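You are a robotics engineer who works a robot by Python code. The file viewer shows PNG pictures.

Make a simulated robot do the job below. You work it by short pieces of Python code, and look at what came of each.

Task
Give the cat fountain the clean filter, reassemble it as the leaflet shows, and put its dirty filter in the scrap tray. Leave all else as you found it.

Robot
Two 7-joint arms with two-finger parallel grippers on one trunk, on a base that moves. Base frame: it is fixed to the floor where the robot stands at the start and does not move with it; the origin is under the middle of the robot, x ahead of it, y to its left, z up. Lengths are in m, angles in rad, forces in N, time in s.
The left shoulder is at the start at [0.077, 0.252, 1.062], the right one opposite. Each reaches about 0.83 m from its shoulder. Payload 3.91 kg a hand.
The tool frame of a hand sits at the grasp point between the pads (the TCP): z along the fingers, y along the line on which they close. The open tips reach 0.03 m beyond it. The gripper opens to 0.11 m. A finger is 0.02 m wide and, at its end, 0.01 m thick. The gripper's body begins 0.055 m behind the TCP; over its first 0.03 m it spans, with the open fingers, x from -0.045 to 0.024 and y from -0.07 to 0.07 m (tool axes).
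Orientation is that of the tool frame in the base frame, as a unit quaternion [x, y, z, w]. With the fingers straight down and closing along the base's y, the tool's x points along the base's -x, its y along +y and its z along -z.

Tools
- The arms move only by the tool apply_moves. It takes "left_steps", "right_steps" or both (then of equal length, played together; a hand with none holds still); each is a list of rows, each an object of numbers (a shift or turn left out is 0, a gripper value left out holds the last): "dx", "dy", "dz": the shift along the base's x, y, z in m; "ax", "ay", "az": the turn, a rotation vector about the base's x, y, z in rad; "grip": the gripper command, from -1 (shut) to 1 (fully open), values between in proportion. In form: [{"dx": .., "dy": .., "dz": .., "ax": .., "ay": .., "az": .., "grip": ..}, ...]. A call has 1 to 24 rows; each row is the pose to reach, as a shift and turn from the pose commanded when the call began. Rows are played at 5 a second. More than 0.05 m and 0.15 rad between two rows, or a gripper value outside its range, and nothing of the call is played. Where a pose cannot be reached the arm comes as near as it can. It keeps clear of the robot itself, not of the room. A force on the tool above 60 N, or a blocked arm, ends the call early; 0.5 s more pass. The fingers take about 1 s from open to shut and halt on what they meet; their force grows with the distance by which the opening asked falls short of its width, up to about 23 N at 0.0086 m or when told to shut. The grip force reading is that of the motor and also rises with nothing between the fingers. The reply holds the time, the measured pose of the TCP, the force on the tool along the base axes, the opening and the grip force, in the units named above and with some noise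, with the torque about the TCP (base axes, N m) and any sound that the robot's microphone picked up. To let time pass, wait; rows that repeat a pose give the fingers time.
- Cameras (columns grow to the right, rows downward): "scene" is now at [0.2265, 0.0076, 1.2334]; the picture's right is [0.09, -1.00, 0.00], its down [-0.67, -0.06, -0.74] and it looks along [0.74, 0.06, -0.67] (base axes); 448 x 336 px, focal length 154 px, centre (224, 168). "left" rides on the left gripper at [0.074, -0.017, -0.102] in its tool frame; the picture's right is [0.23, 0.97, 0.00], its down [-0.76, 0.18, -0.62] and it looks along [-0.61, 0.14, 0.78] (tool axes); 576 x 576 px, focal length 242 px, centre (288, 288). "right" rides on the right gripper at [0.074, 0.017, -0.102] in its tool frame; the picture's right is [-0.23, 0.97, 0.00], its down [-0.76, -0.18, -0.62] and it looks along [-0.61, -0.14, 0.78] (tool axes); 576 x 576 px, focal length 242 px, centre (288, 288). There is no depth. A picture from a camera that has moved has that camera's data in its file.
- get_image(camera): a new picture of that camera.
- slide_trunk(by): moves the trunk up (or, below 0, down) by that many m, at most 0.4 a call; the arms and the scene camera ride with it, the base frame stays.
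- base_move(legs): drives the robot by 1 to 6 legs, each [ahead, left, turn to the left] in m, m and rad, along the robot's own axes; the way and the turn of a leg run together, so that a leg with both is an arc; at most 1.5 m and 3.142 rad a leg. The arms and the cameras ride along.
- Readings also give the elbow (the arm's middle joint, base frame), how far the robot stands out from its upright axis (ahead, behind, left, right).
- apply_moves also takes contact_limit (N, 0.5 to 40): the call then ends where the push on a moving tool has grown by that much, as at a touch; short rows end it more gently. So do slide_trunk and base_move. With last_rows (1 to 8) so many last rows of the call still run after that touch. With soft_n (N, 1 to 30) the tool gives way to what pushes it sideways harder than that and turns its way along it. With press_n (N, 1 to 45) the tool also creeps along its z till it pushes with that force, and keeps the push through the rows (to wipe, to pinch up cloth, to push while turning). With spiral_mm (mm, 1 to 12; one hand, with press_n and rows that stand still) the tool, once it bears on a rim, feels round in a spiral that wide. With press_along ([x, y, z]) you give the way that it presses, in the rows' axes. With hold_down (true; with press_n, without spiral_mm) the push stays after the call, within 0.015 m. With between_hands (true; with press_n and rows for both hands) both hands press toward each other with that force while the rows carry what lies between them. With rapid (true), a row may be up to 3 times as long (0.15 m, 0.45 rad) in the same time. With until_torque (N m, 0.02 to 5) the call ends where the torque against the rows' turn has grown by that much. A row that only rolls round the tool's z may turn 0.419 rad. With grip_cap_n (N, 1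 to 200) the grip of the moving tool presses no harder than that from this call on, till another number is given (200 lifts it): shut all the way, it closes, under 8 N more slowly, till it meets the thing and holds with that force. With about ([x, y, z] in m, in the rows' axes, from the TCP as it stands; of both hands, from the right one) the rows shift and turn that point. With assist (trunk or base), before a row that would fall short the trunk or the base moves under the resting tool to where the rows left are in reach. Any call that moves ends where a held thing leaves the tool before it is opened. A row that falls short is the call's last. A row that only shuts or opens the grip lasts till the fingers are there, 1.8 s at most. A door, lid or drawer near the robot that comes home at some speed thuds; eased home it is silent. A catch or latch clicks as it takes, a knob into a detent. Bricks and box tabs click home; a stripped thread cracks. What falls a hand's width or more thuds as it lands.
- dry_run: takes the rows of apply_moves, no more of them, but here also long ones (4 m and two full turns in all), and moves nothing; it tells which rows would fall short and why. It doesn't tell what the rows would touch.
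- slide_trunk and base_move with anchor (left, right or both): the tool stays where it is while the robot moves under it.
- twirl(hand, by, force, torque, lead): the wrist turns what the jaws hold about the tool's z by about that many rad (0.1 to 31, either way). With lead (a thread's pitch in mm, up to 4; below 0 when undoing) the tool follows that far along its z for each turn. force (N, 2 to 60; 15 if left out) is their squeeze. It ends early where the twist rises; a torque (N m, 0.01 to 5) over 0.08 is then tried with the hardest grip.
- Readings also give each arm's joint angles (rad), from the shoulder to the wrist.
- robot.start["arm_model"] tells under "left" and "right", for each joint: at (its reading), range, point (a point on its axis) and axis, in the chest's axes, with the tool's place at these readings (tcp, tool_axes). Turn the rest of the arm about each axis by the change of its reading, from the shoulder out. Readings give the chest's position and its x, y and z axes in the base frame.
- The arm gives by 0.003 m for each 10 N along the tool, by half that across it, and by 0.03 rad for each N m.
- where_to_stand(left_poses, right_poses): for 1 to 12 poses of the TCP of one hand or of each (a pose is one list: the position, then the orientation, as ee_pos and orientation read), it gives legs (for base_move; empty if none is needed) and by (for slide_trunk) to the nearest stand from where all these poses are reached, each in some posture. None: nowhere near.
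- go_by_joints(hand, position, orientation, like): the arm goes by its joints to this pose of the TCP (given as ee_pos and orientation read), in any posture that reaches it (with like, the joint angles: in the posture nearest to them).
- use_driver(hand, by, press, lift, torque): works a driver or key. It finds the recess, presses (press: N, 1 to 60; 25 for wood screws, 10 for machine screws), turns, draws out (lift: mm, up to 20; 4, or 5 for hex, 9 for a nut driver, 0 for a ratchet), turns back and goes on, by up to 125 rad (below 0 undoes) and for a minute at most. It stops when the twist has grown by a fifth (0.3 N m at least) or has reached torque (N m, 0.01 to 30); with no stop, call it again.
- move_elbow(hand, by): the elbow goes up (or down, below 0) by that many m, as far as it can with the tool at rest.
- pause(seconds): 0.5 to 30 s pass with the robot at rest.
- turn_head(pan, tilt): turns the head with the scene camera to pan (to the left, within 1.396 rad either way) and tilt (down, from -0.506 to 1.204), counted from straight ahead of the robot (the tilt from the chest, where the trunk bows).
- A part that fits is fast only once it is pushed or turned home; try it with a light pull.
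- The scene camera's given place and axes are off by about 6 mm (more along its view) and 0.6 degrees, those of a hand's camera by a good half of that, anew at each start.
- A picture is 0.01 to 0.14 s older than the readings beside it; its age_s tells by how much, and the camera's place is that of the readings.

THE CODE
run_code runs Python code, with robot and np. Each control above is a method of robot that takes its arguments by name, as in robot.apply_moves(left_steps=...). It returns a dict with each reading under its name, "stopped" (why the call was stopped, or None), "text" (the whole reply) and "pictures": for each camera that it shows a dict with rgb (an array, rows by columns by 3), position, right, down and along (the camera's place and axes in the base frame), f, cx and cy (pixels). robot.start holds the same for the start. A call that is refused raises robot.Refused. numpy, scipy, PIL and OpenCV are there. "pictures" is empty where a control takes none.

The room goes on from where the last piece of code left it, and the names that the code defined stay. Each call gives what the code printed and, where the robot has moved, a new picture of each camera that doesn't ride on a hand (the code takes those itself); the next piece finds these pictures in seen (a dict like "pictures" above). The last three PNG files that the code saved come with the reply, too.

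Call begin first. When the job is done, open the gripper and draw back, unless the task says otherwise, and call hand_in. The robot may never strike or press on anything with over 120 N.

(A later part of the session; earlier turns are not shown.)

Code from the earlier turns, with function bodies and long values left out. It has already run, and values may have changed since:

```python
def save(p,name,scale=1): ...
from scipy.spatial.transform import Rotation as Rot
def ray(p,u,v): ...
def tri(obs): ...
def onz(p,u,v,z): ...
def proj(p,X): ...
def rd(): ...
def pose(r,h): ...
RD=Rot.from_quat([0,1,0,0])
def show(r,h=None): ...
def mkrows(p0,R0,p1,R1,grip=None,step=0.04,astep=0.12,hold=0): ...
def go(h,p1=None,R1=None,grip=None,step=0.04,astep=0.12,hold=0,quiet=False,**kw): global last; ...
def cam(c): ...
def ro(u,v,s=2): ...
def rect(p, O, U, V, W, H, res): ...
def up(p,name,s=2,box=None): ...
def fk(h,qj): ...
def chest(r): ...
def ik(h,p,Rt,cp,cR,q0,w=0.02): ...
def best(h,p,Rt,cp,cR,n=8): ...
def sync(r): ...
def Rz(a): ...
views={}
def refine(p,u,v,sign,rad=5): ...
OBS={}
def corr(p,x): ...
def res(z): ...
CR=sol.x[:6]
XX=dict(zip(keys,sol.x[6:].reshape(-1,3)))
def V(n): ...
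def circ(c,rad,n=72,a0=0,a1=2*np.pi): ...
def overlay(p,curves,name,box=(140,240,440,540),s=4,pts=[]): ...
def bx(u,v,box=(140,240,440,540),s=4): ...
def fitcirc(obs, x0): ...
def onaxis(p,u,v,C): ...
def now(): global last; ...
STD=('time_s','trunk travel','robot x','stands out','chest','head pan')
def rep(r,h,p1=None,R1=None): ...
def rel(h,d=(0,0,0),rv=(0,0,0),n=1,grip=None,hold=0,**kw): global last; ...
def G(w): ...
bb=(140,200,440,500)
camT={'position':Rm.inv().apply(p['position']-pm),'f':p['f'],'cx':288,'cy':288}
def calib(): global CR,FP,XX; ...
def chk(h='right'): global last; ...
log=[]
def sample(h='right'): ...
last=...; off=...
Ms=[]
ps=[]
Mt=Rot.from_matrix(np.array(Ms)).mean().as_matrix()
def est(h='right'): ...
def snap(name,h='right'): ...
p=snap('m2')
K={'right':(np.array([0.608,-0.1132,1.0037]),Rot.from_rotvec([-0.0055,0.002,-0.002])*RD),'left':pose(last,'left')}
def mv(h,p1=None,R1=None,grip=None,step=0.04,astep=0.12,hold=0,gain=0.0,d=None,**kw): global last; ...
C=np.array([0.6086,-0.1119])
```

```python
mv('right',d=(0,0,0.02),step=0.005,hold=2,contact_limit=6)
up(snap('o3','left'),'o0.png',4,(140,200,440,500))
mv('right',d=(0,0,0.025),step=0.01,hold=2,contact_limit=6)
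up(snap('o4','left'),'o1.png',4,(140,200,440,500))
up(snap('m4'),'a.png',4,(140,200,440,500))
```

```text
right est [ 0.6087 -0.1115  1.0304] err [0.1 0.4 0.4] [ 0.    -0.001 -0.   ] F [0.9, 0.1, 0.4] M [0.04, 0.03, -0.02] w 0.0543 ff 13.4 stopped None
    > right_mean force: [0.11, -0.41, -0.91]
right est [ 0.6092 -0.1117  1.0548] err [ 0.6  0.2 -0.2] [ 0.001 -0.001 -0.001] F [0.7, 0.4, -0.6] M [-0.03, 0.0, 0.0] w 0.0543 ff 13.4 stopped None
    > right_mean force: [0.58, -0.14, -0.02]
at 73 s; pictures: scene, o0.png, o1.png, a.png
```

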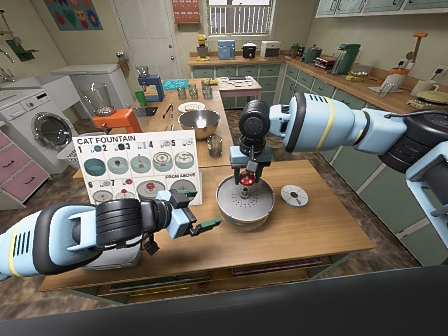

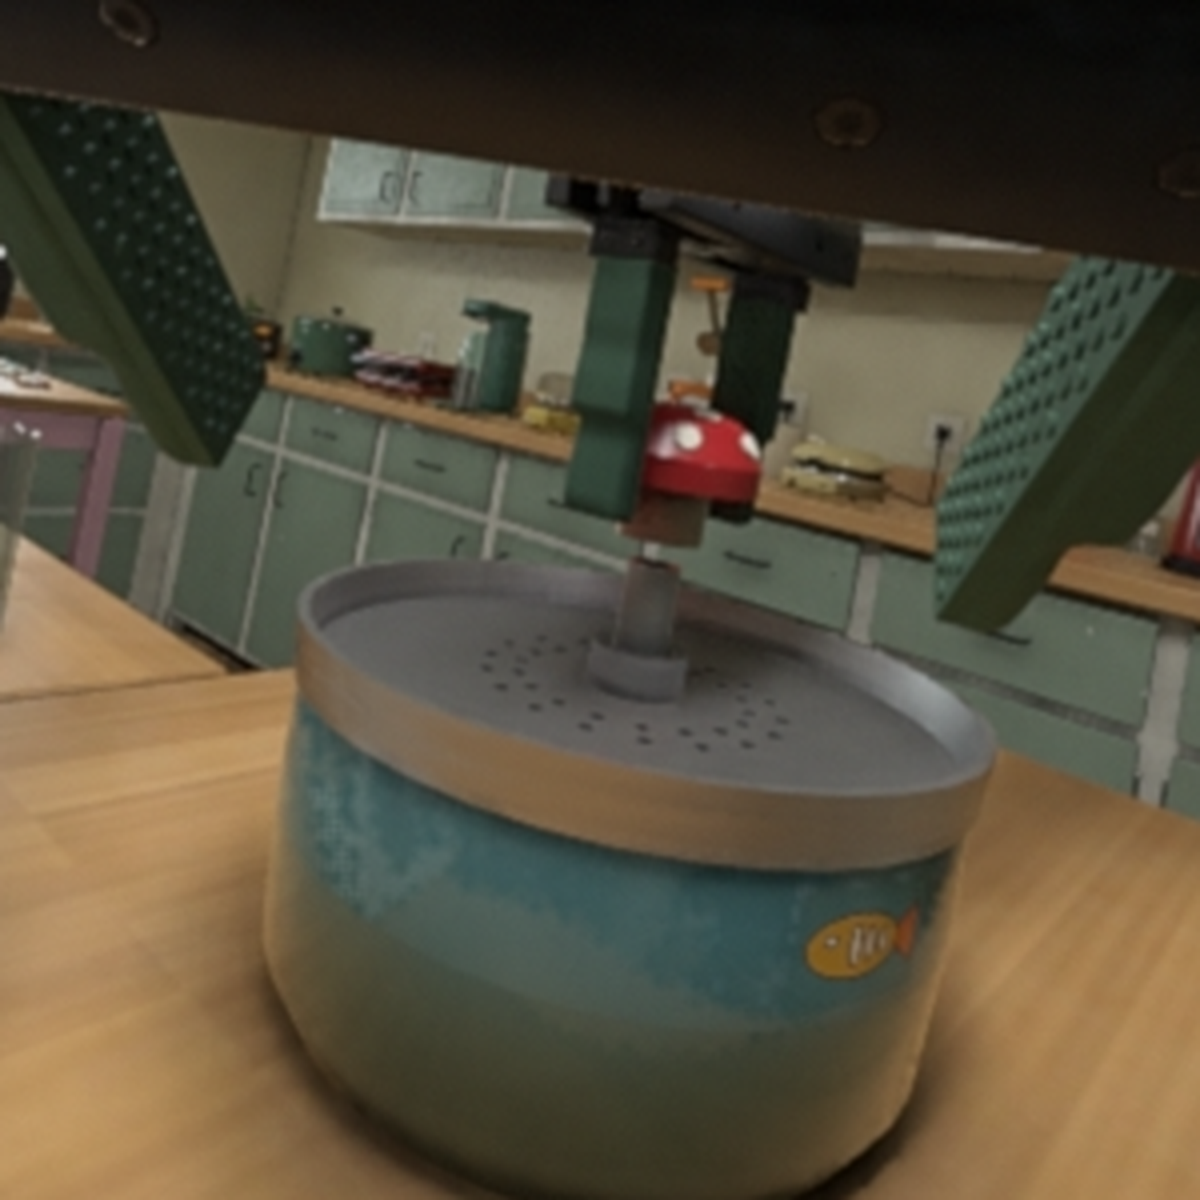

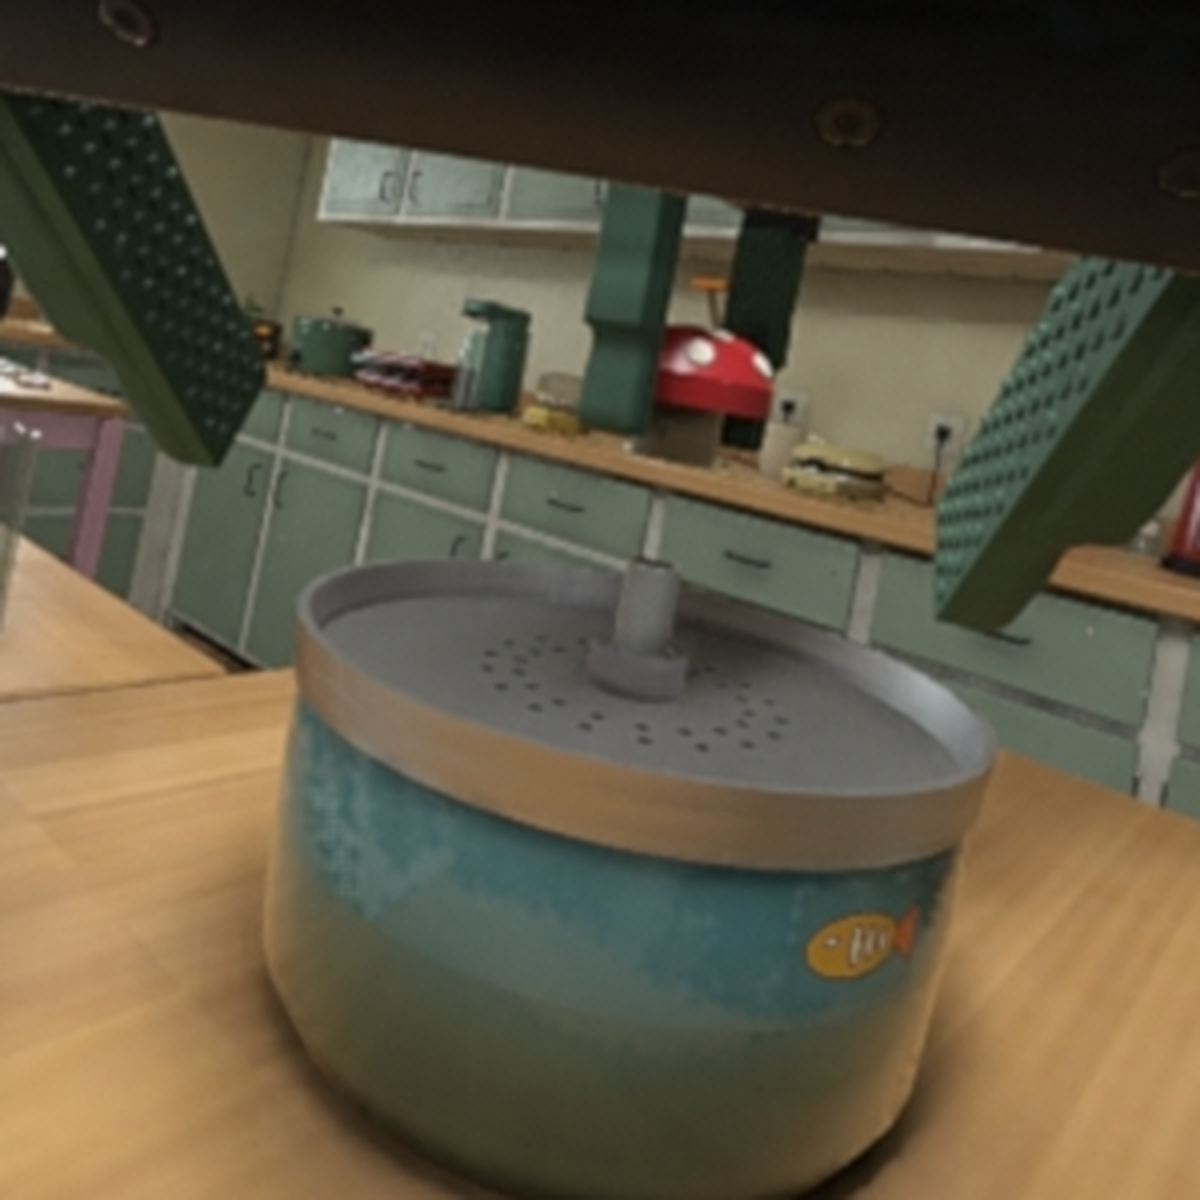

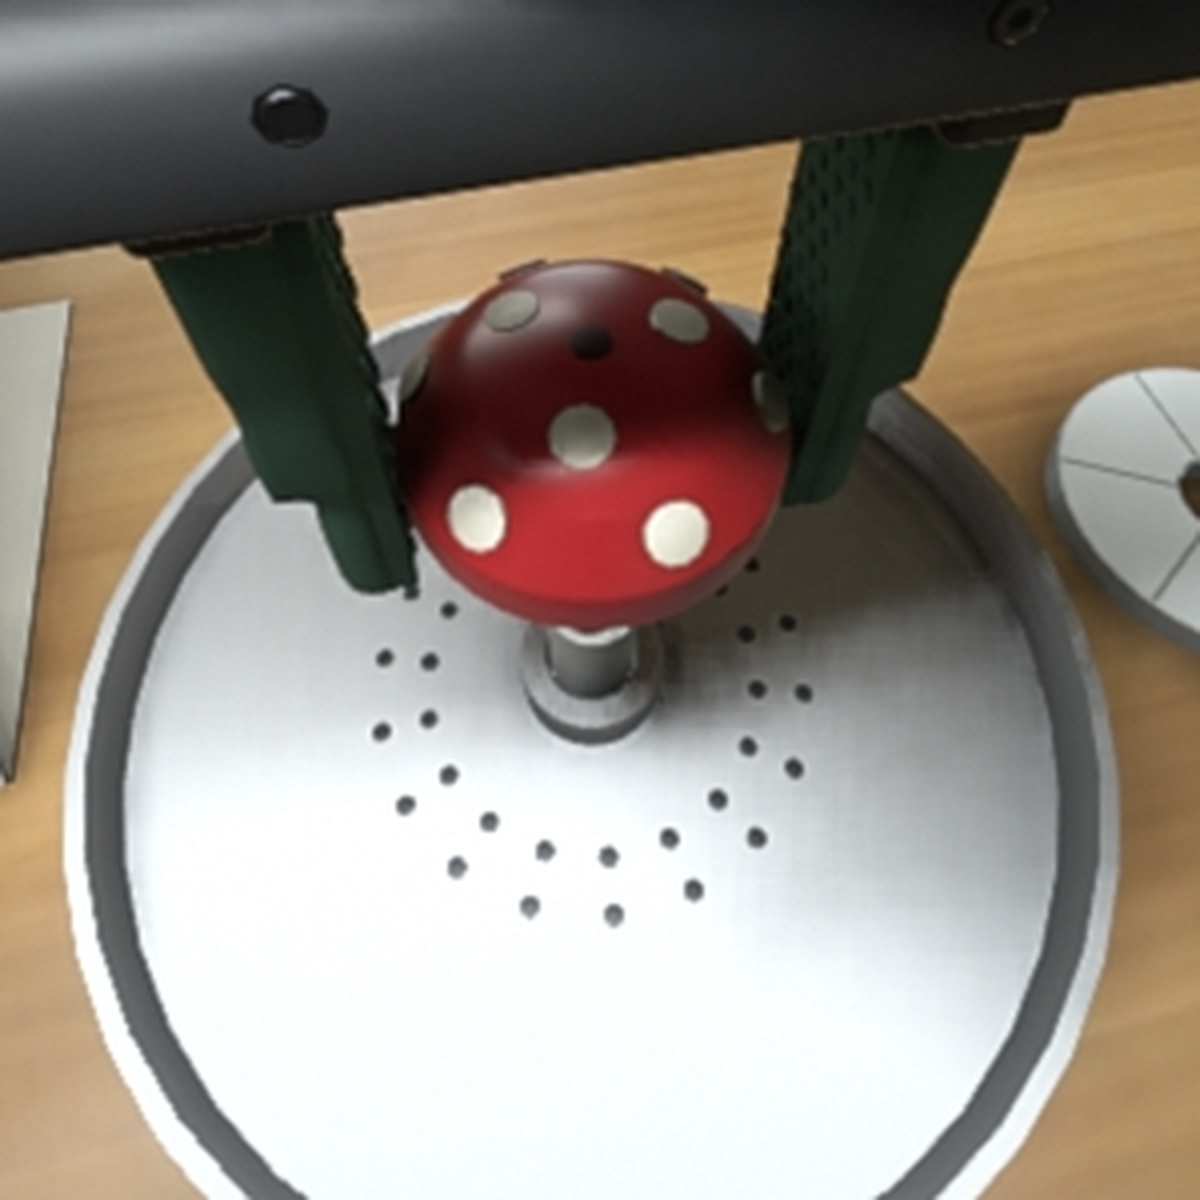

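```python
MP=np.array([0.50,-0.33])
mv('right',[*MP,1.055],RD)
mv('right',[*MP,0.915],RD,step=0.025,hold=2)
r=mv('right',d=(0,0,-0.03),step=0.002,contact_limit=2.0)
up(snap('m5'),'a.png',2)
r=robot.pause(seconds=0.6);last=r;rep(r,'right')
```

```text
right est [ 0.4979 -0.3308  1.0542] err [-2.1 -0.8 -0.8] [ 0.001 -0.001  0.001] F [-0.4, -0.4, 0.0] M [0.01, 0.01, -0.02] w 0.0543 ff 13.4 stopped None
right est [ 0.5006 -0.3301  0.9147] err [ 0.6 -0.1 -0.3] [-0.    -0.    -0.001] F [-1.6, -0.4, 0.0] M [0.0, 0.01, 0.02] w 0.0543 ff 13.3 stopped None
    > right_mean force: [0.38, 0.0, -0.62]
right est [ 0.5002 -0.3304  0.8962] err [ 0.2 -0.4 11.2] [ 0.    -0.001 -0.001] F [0.8, -1.0, -0.1] M [0.0, 0.03, -0.02] w 0.0543 ff 13.3 stopped stopped in row 12 (right hand): the force on the tool changed by as much as was asked; the commanded pose now lies on the row's line, as far along as the tool got
    > stopped in row 12 (right hand): the force on the tool changed by as much as was asked; the commanded pose now lies on the row's line, as far along as the tool got
right pos [ 0.4985 -0.3299  0.8955]  F [-0.5, 0.0, 0.1] M [0.02, 0.03, 0.02] w 0.0543 ff 13.4 stopped None
    > left_mean force: [-0.03, 0.04, -0.13]
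    > right_mean force: [0.26, 0.12, -0.3]
at 80 s; pictures: scene, a.png
```

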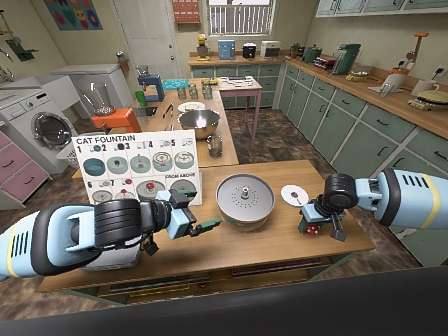

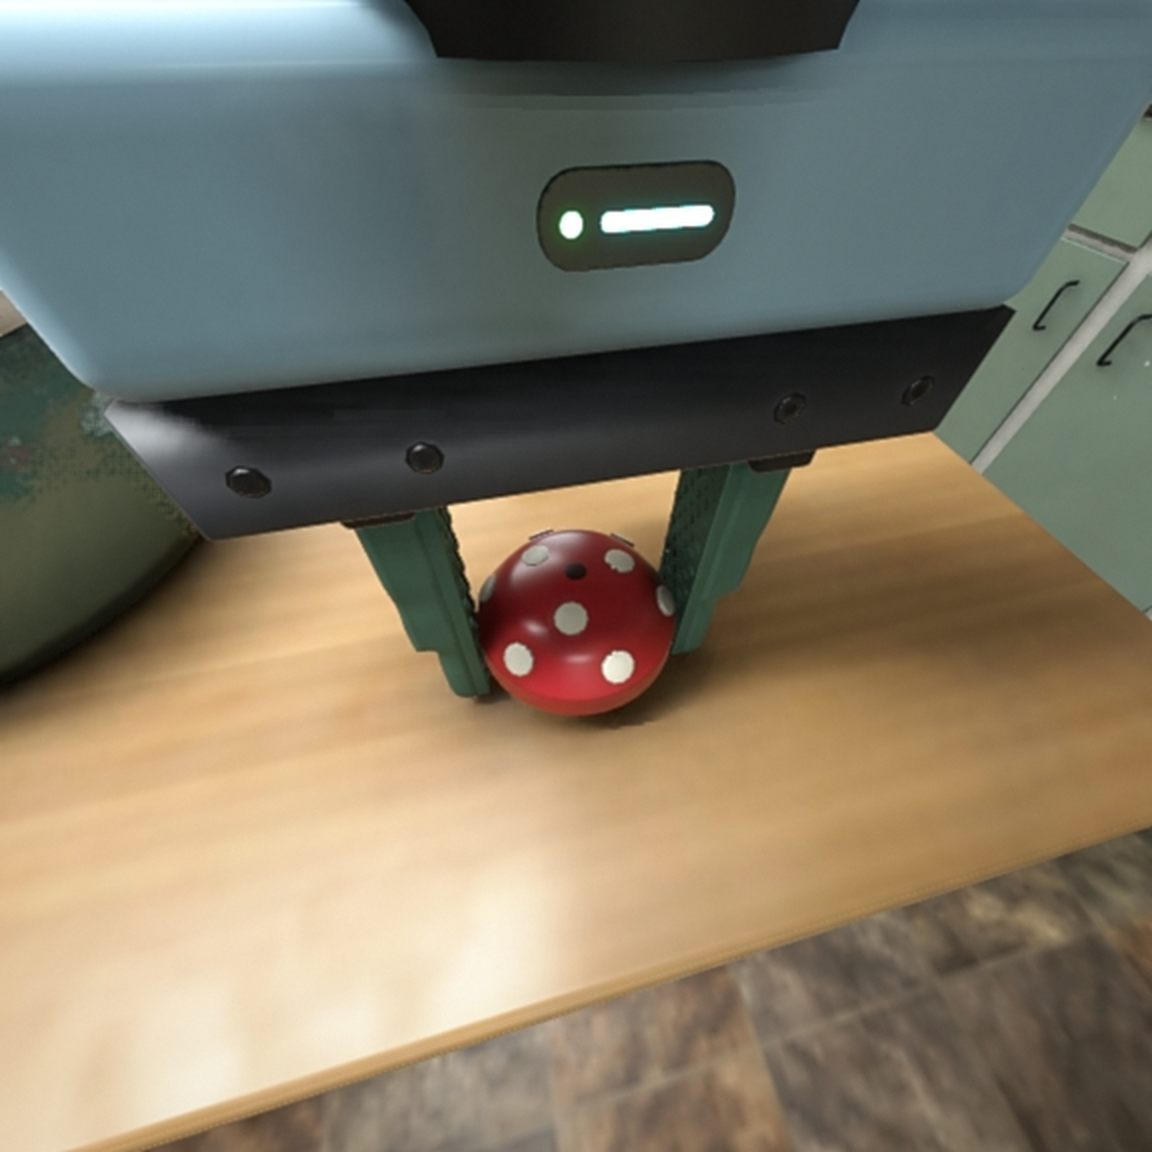

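```python
r=mv('right',d=(0,0,-0.001),hold=4)
```

```text
right est [ 0.4996 -0.33    0.8962] err [-0.6  0.3  1. ] [ 0.001 -0.     0.   ] F [0.0, 0.1, 2.3] M [-0.02, 0.0, -0.02] w 0.0543 ff 13.8 stopped None
    > right_mean force: [-0.63, -0.19, 2.8]
at 81 s; pictures: scene
```

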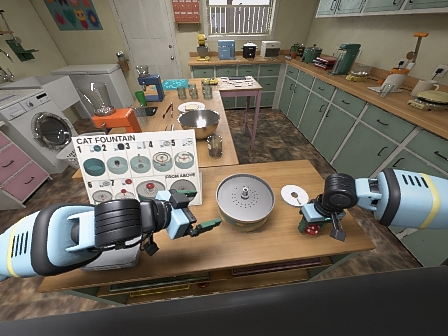

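```python
r=mv('right',d=(0,0,0.0007),hold=2)
r=mv('right',grip=G(0.062),hold=3)
r=mv('right',grip=G(0.085),hold=2)
up(snap('m6'),'a.png',2)
mv('right',[*MP,0.95],RD,step=0.02)
up(snap('m7'),'b.png',2)
mv('right',[*MP,1.06],RD)
mv('right',[C[0]+0.0,C[1],1.05],RD,hold=2,gain=0.3)
up(snap('l0'),'c.png',4,(140,220,440,520))
```

```text
right est [ 0.4988 -0.3298  0.8962] err [-1.4  0.6  0.3] [-0. -0.  0.] F [0.0, 0.2, -0.7] M [-0.03, -0.01, 0.01] w 0.0543 ff 13.6 stopped None
    > right_mean force: [-0.23, -0.08, -0.09]
right est [ 0.4987 -0.3298  0.8962] err [-1.5  0.6  0.3] [-0. -0.  0.] F [-0.6, -0.9, -0.7] M [-0.01, -0.01, 0.0] w 0.0618 ff 0.0 stopped None
    > right_mean force: [-0.07, 0.05, -0.11]
right est [ 0.4988 -0.3297  0.8963] err [-1.4  0.6  0.4] [-0. -0.  0.] F [-1.0, 0.0, 0.4] M [0.02, 0.01, 0.01] w 0.0846 ff 0.2 stopped None
    > right_mean force: [0.15, 0.0, -0.01]
right est [ 0.4994 -0.329   0.9507] err [-0.6  1.   0.7] [ 0.    -0.001 -0.001] F [-0.1, -0.7, 0.5] M [0.0, -0.01, 0.04] w 0.0846 ff 0.0 stopped None
right est [ 0.4987 -0.329   1.0606] err [-1.3  1.   0.6] [ 0.    -0.001 -0.001] F [-0.2, -0.2, 0.4] M [0.02, 0.0, 0.01] w 0.0846 ff 0.1 stopped None
right est [ 0.6098 -0.1114  1.0492] err [ 1.2  0.5 -0.8] [-0.    -0.001 -0.002] F [0.0, -0.2, 0.2] M [0.0, 0.01, 0.0] w 0.0846 ff 0.1 stopped None
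    > right_mean force: [0.5, 0.51, 0.07]
at 88 s; pictures: scene, a.png, b.png, c.png
```

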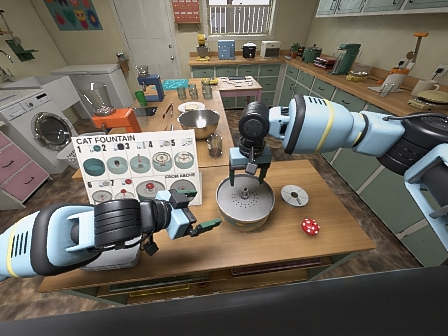

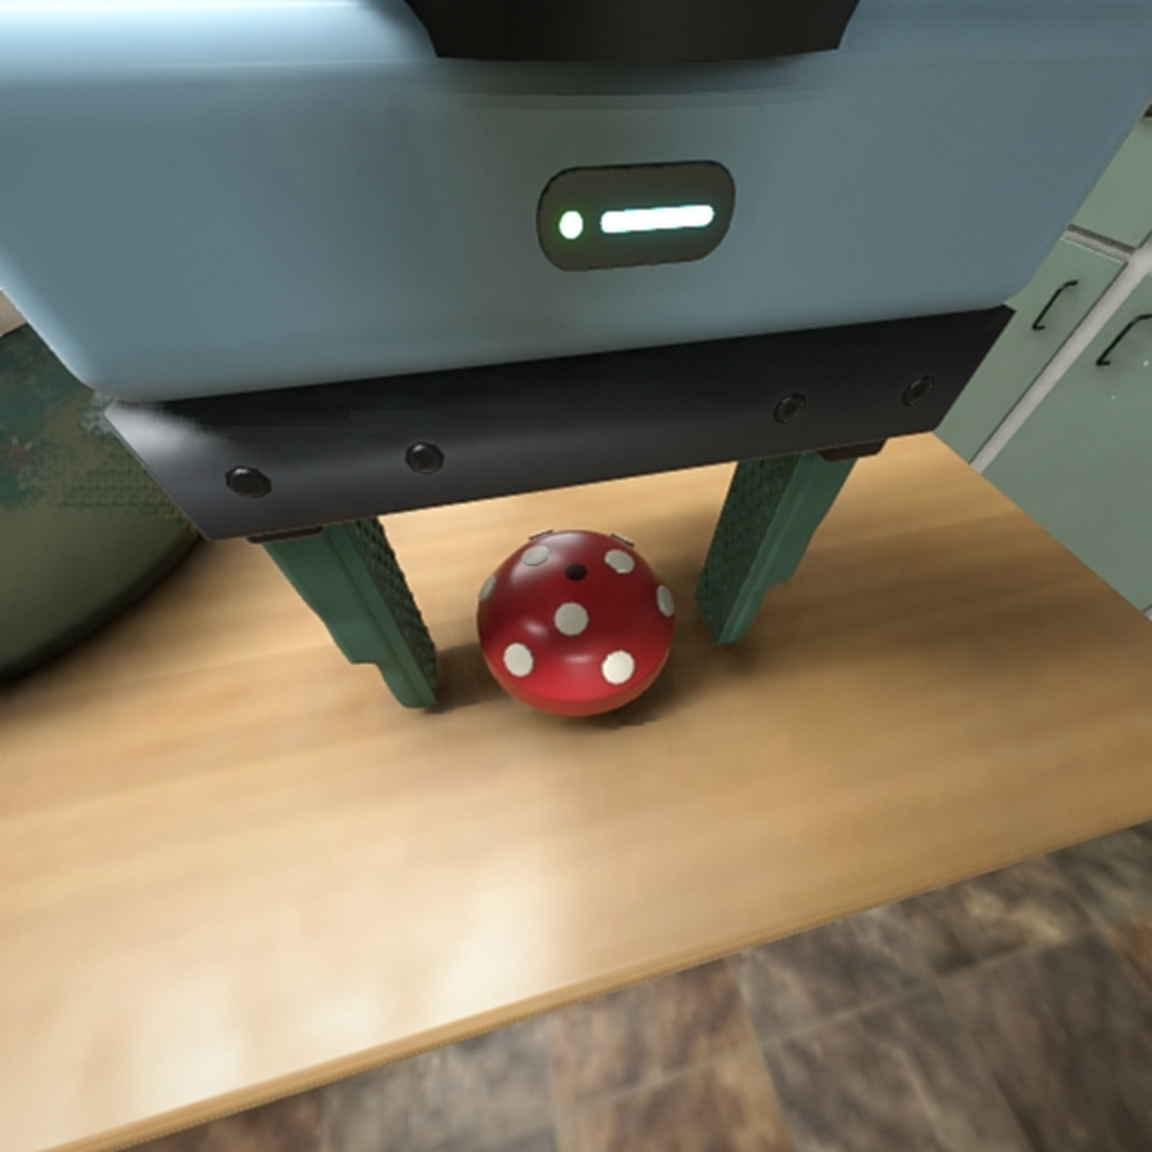

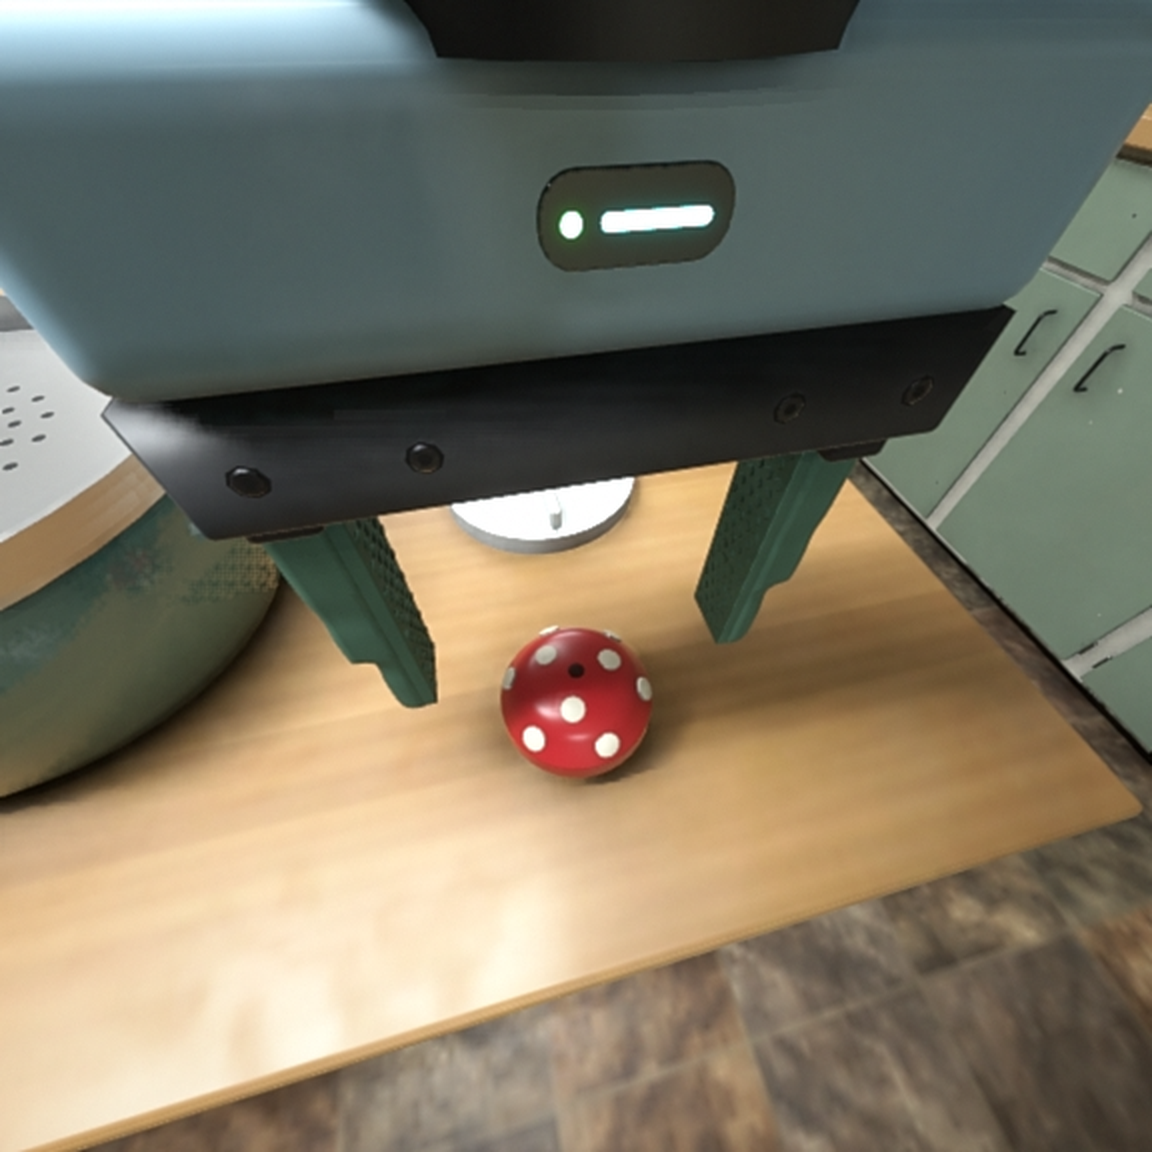

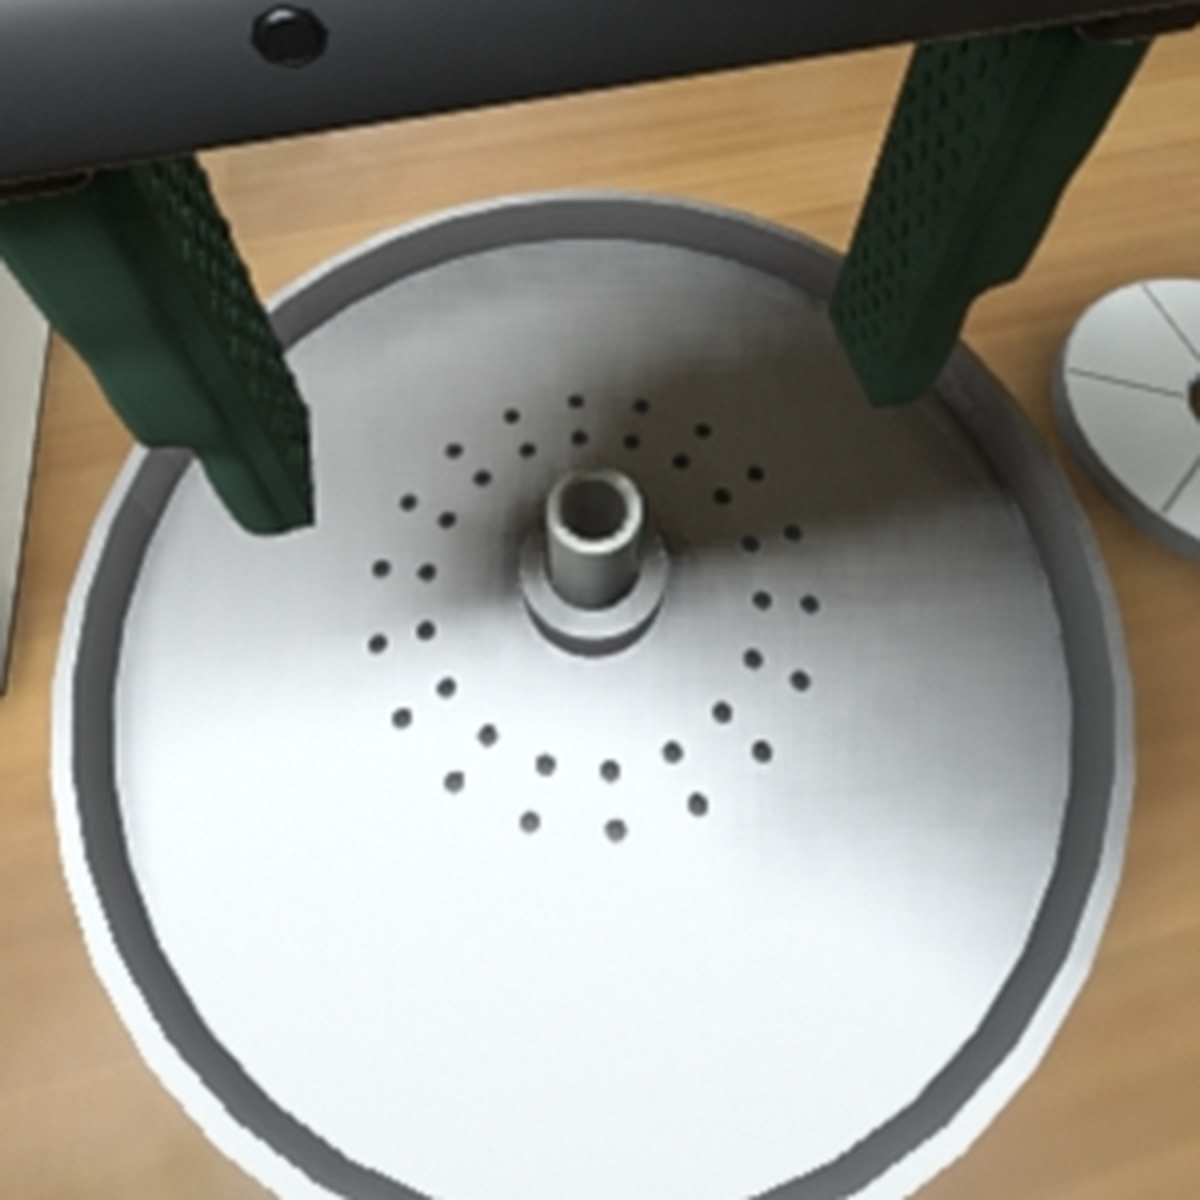

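```python
b2=(140,220,440,520)
for a,b,c_ in [((615,830),(608,850),(568,911)),((530,821),(502,840),(533,908)),((762,751),(789,757),(630,876)),((402,717),(347,717),(481,861))]:
    print(tri([(V('l0'),*bx(*a,box=b2)),(V('m0'),*bx(*b,box=bb)),(V('f0'),*ro(*c_))]))
p=V('l0')
outer=[(575,402),(641,406),(703,430),(755,473),(793,532),(809,603),(800,680),(762,751),(698,804),(615,830),(530,821),(454,781),(402,717),(377,643),(381,568),(408,502),(454,450),(511,416)]
for z in (0.949,0.951):
    Q=np.array([onz(p,*bx(*a,box=b2),z) for a in outer]);print(z,Q.mean(0),np.linalg.norm(Q-Q.mean(0),axis=1).mean())
print(onaxis(p,*bx(594,511,box=b2),C))
overlay(p,[circ([*C,0.989],0.0085,40),circ([*C,0.961],0.015,40),circ([*C,0.950],0.015,40)],'a.png',box=(230,300,350,420),s=8)
```

```text
(array([ 0.5632, -0.1042,  0.9474]), [0.0009190402220618805, 0.0006726270204089691, 0.00025082496722406307])
(array([ 0.5677, -0.0891,  0.95  ]), [0.0010270671435817721, 0.0008366176334380588, 0.00019923066745015195])
(array([ 0.57  , -0.1356,  0.9465]), [0.000766283677228507, 0.0004987440015177384, 0.00027259796368710924])
(array([ 0.5916, -0.0678,  0.9485]), [0.0009527591934779474, 0.001030176813671891, 0.0001061858517858892])
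0.949 [ 0.609  -0.1113  0.949 ] 0.04601725712603608
0.951 [ 0.6082 -0.1111  0.951 ] 0.04556482055807868
(np.float64(0.9859050486067555), np.float64(0.000381623427586366))
at 88 s; pictures: a.png
```

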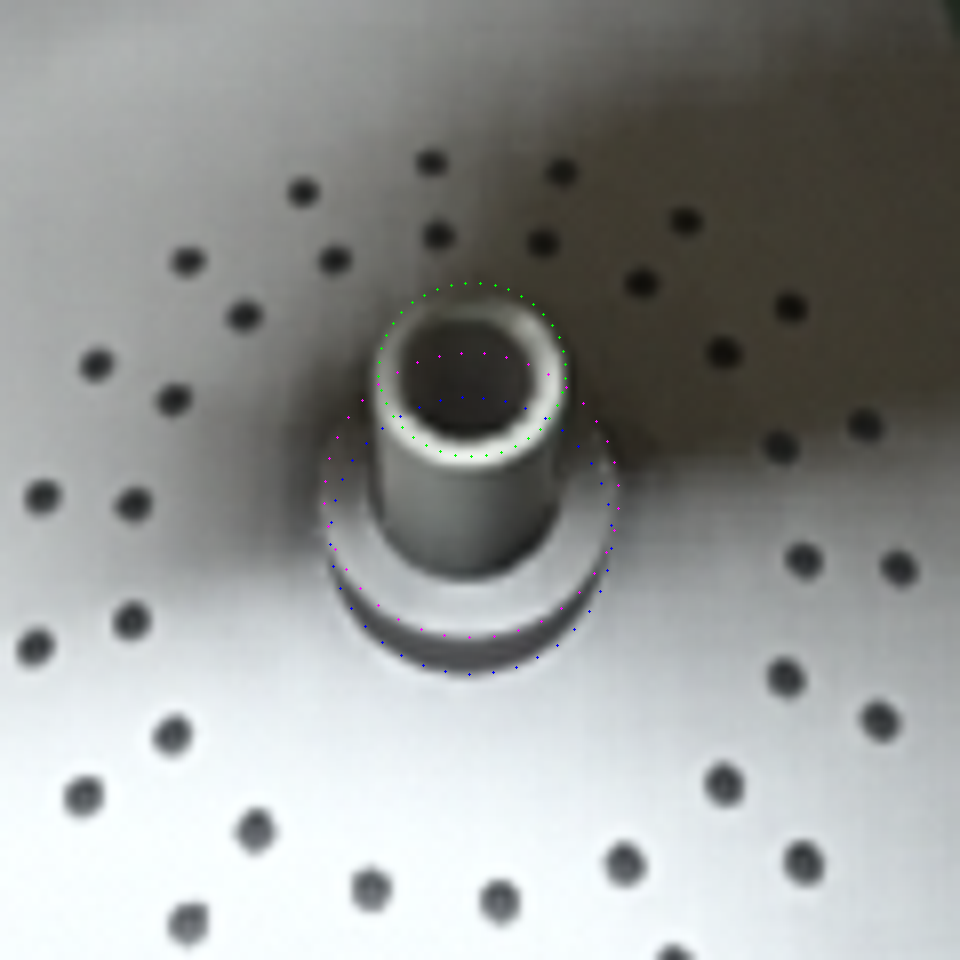

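```python
C=np.array([0.6086,-0.1117])
mv('right',[*C,0.992],RD,grip=G(0.048),step=0.015,hold=2,gain=0.3)
r=mv('right',[*C,0.975],RD,step=0.0012,contact_limit=2.0)
up(snap('l1'),'a.png',4,(140,200,440,500))
up(snap('o5','left'),'o1.png',4,(140,200,440,500))
```

```text
right est [ 0.6065 -0.1115  0.9916] err [-2.1  0.2 -0.4] [0.005 0.001 0.006] F [-0.1, 0.2, -0.5] M [-0.02, 0.0, 0.0] w 0.0478 ff 0.2 stopped None
    > right_mean force: [-0.15, -0.63, -0.09]
right est [ 0.6074 -0.1113  0.9784] err [-1.2  0.4  3.4] [0.004 0.001 0.006] F [-0.8, -0.4, 0.8] M [-0.01, -0.02, 0.0] w 0.0478 ff 0.0 stopped stopped in row 15 (right hand): the force on the tool changed by as much as was asked; the commanded pose now lies on the row's line, as far along as the tool got
    > stopped in row 15 (right hand): the force on the tool changed by as much as was asked; the commanded pose now lies on the row's line, as far along as the tool got
at 93 s; pictures: scene, a.png, o1.png
```

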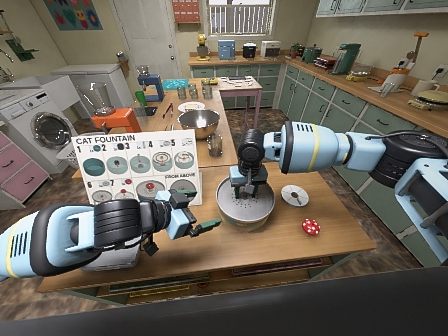

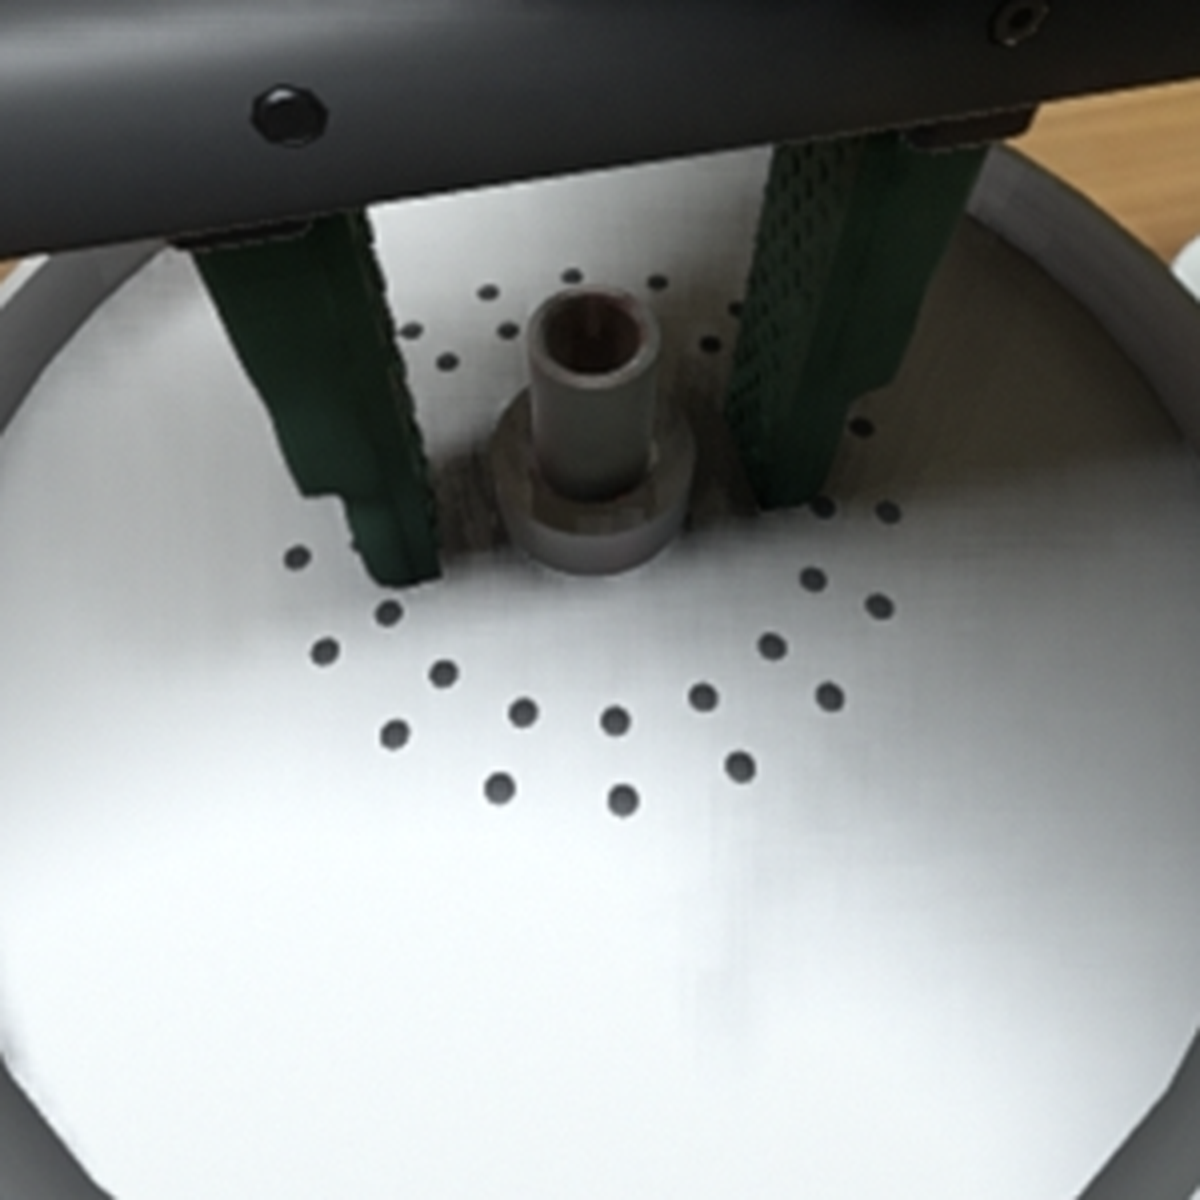

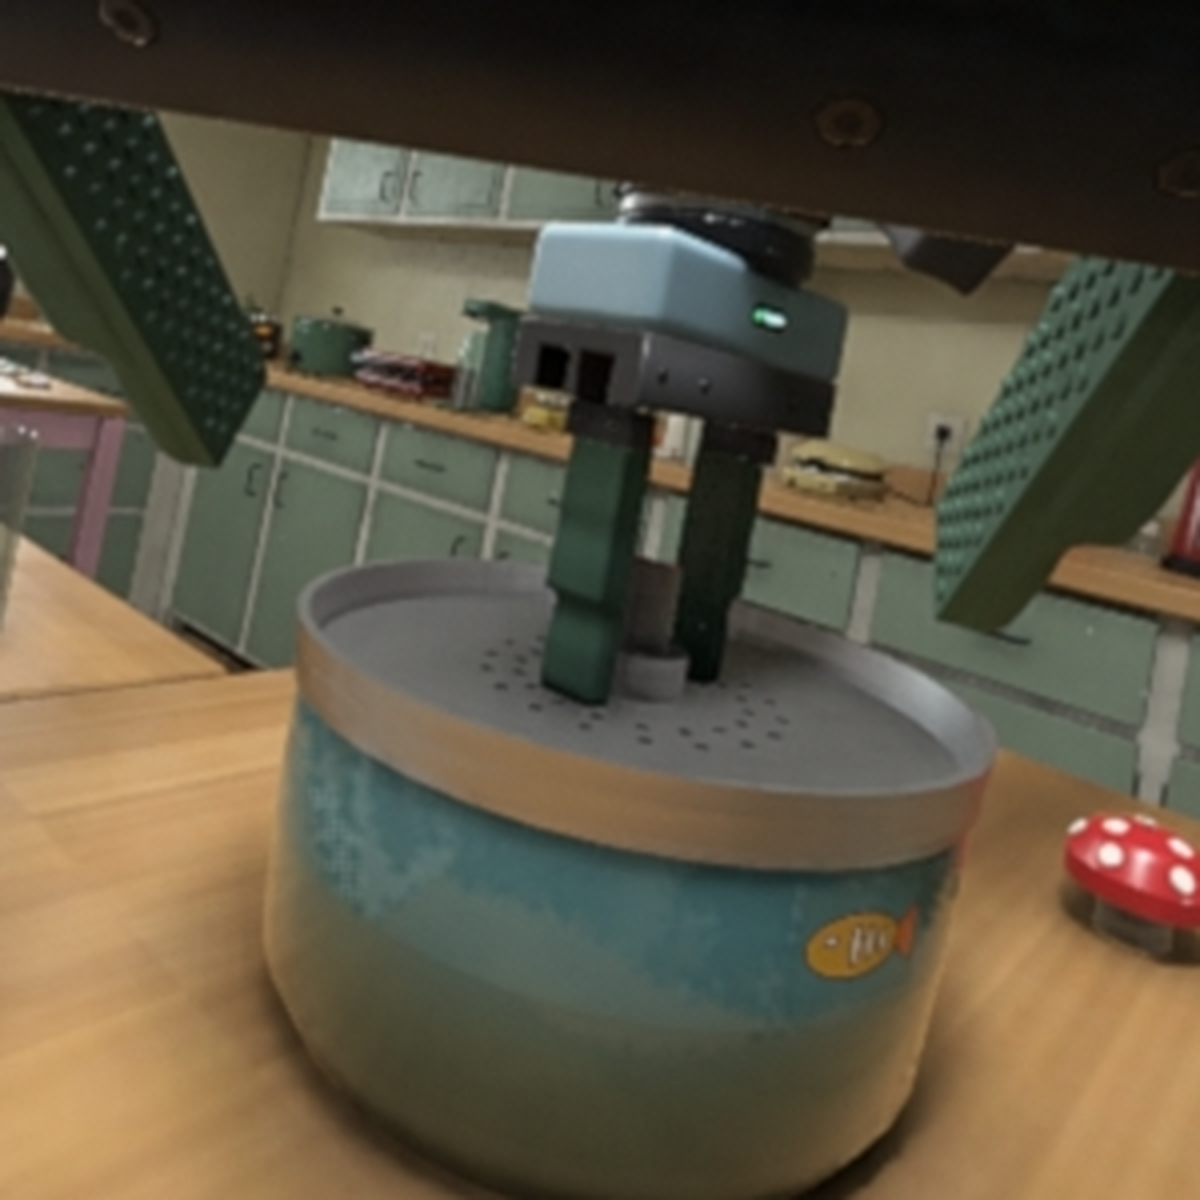

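```python
mv('right',[*C,0.9795],RD,hold=2)
mv('right',grip=G(0.036),hold=2)
mv('right',grip=-1,hold=3,grip_cap_n=200)
pl0=snap('l2');print(pl0['tcp'])
up(pl0,'a.png',4,(140,200,440,500))
mv('right',d=(0,0,0.008),step=0.002,hold=4,contact_limit=12)
up(snap('l3'),'b.png',4,(140,200,440,500))
up(snap('o6','left'),'o1.png',4,(140,200,440,500))
```

```text
right est [ 0.6097 -0.1115  0.9787] err [ 1.1  0.2 -0.8] [-0.003  0.002 -0.004] F [-0.2, 0.9, -0.5] M [-0.02, -0.03, -0.02] w 0.0478 ff 0.1 stopped None
    > right_mean force: [-0.04, 0.1, 0.31]
right est [ 0.6097 -0.1114  0.9787] err [ 1.1  0.3 -0.8] [-0.003  0.002 -0.004] F [0.0, -0.4, 0.9] M [0.0, -0.01, -0.02] w 0.0355 ff 0.0 stopped None
    > right_mean force: [0.0, -0.12, 0.16]
right est [ 0.6097 -0.1114  0.9787] err [ 1.1  0.3 -0.8] [-0.003  0.002 -0.004] F [0.3, -0.3, 0.4] M [0.02, 0.0, 0.01] w 0.0292 ff 23.2 stopped None
    > right_mean force: [0.13, -0.05, 0.09]
[ 0.6097 -0.1114  0.9787]
right est [ 0.6097 -0.1114  0.9865] err [ 1.1  0.3 -1. ] [-0.003  0.002 -0.003] F [0.5, 0.0, -1.9] M [0.0, -0.04, 0.0] w 0.0292 ff 23.5 stopped None
    > right_mean force: [-0.11, -0.08, -1.38]
at 98 s; pictures: scene, a.png, b.png, o1.png
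```

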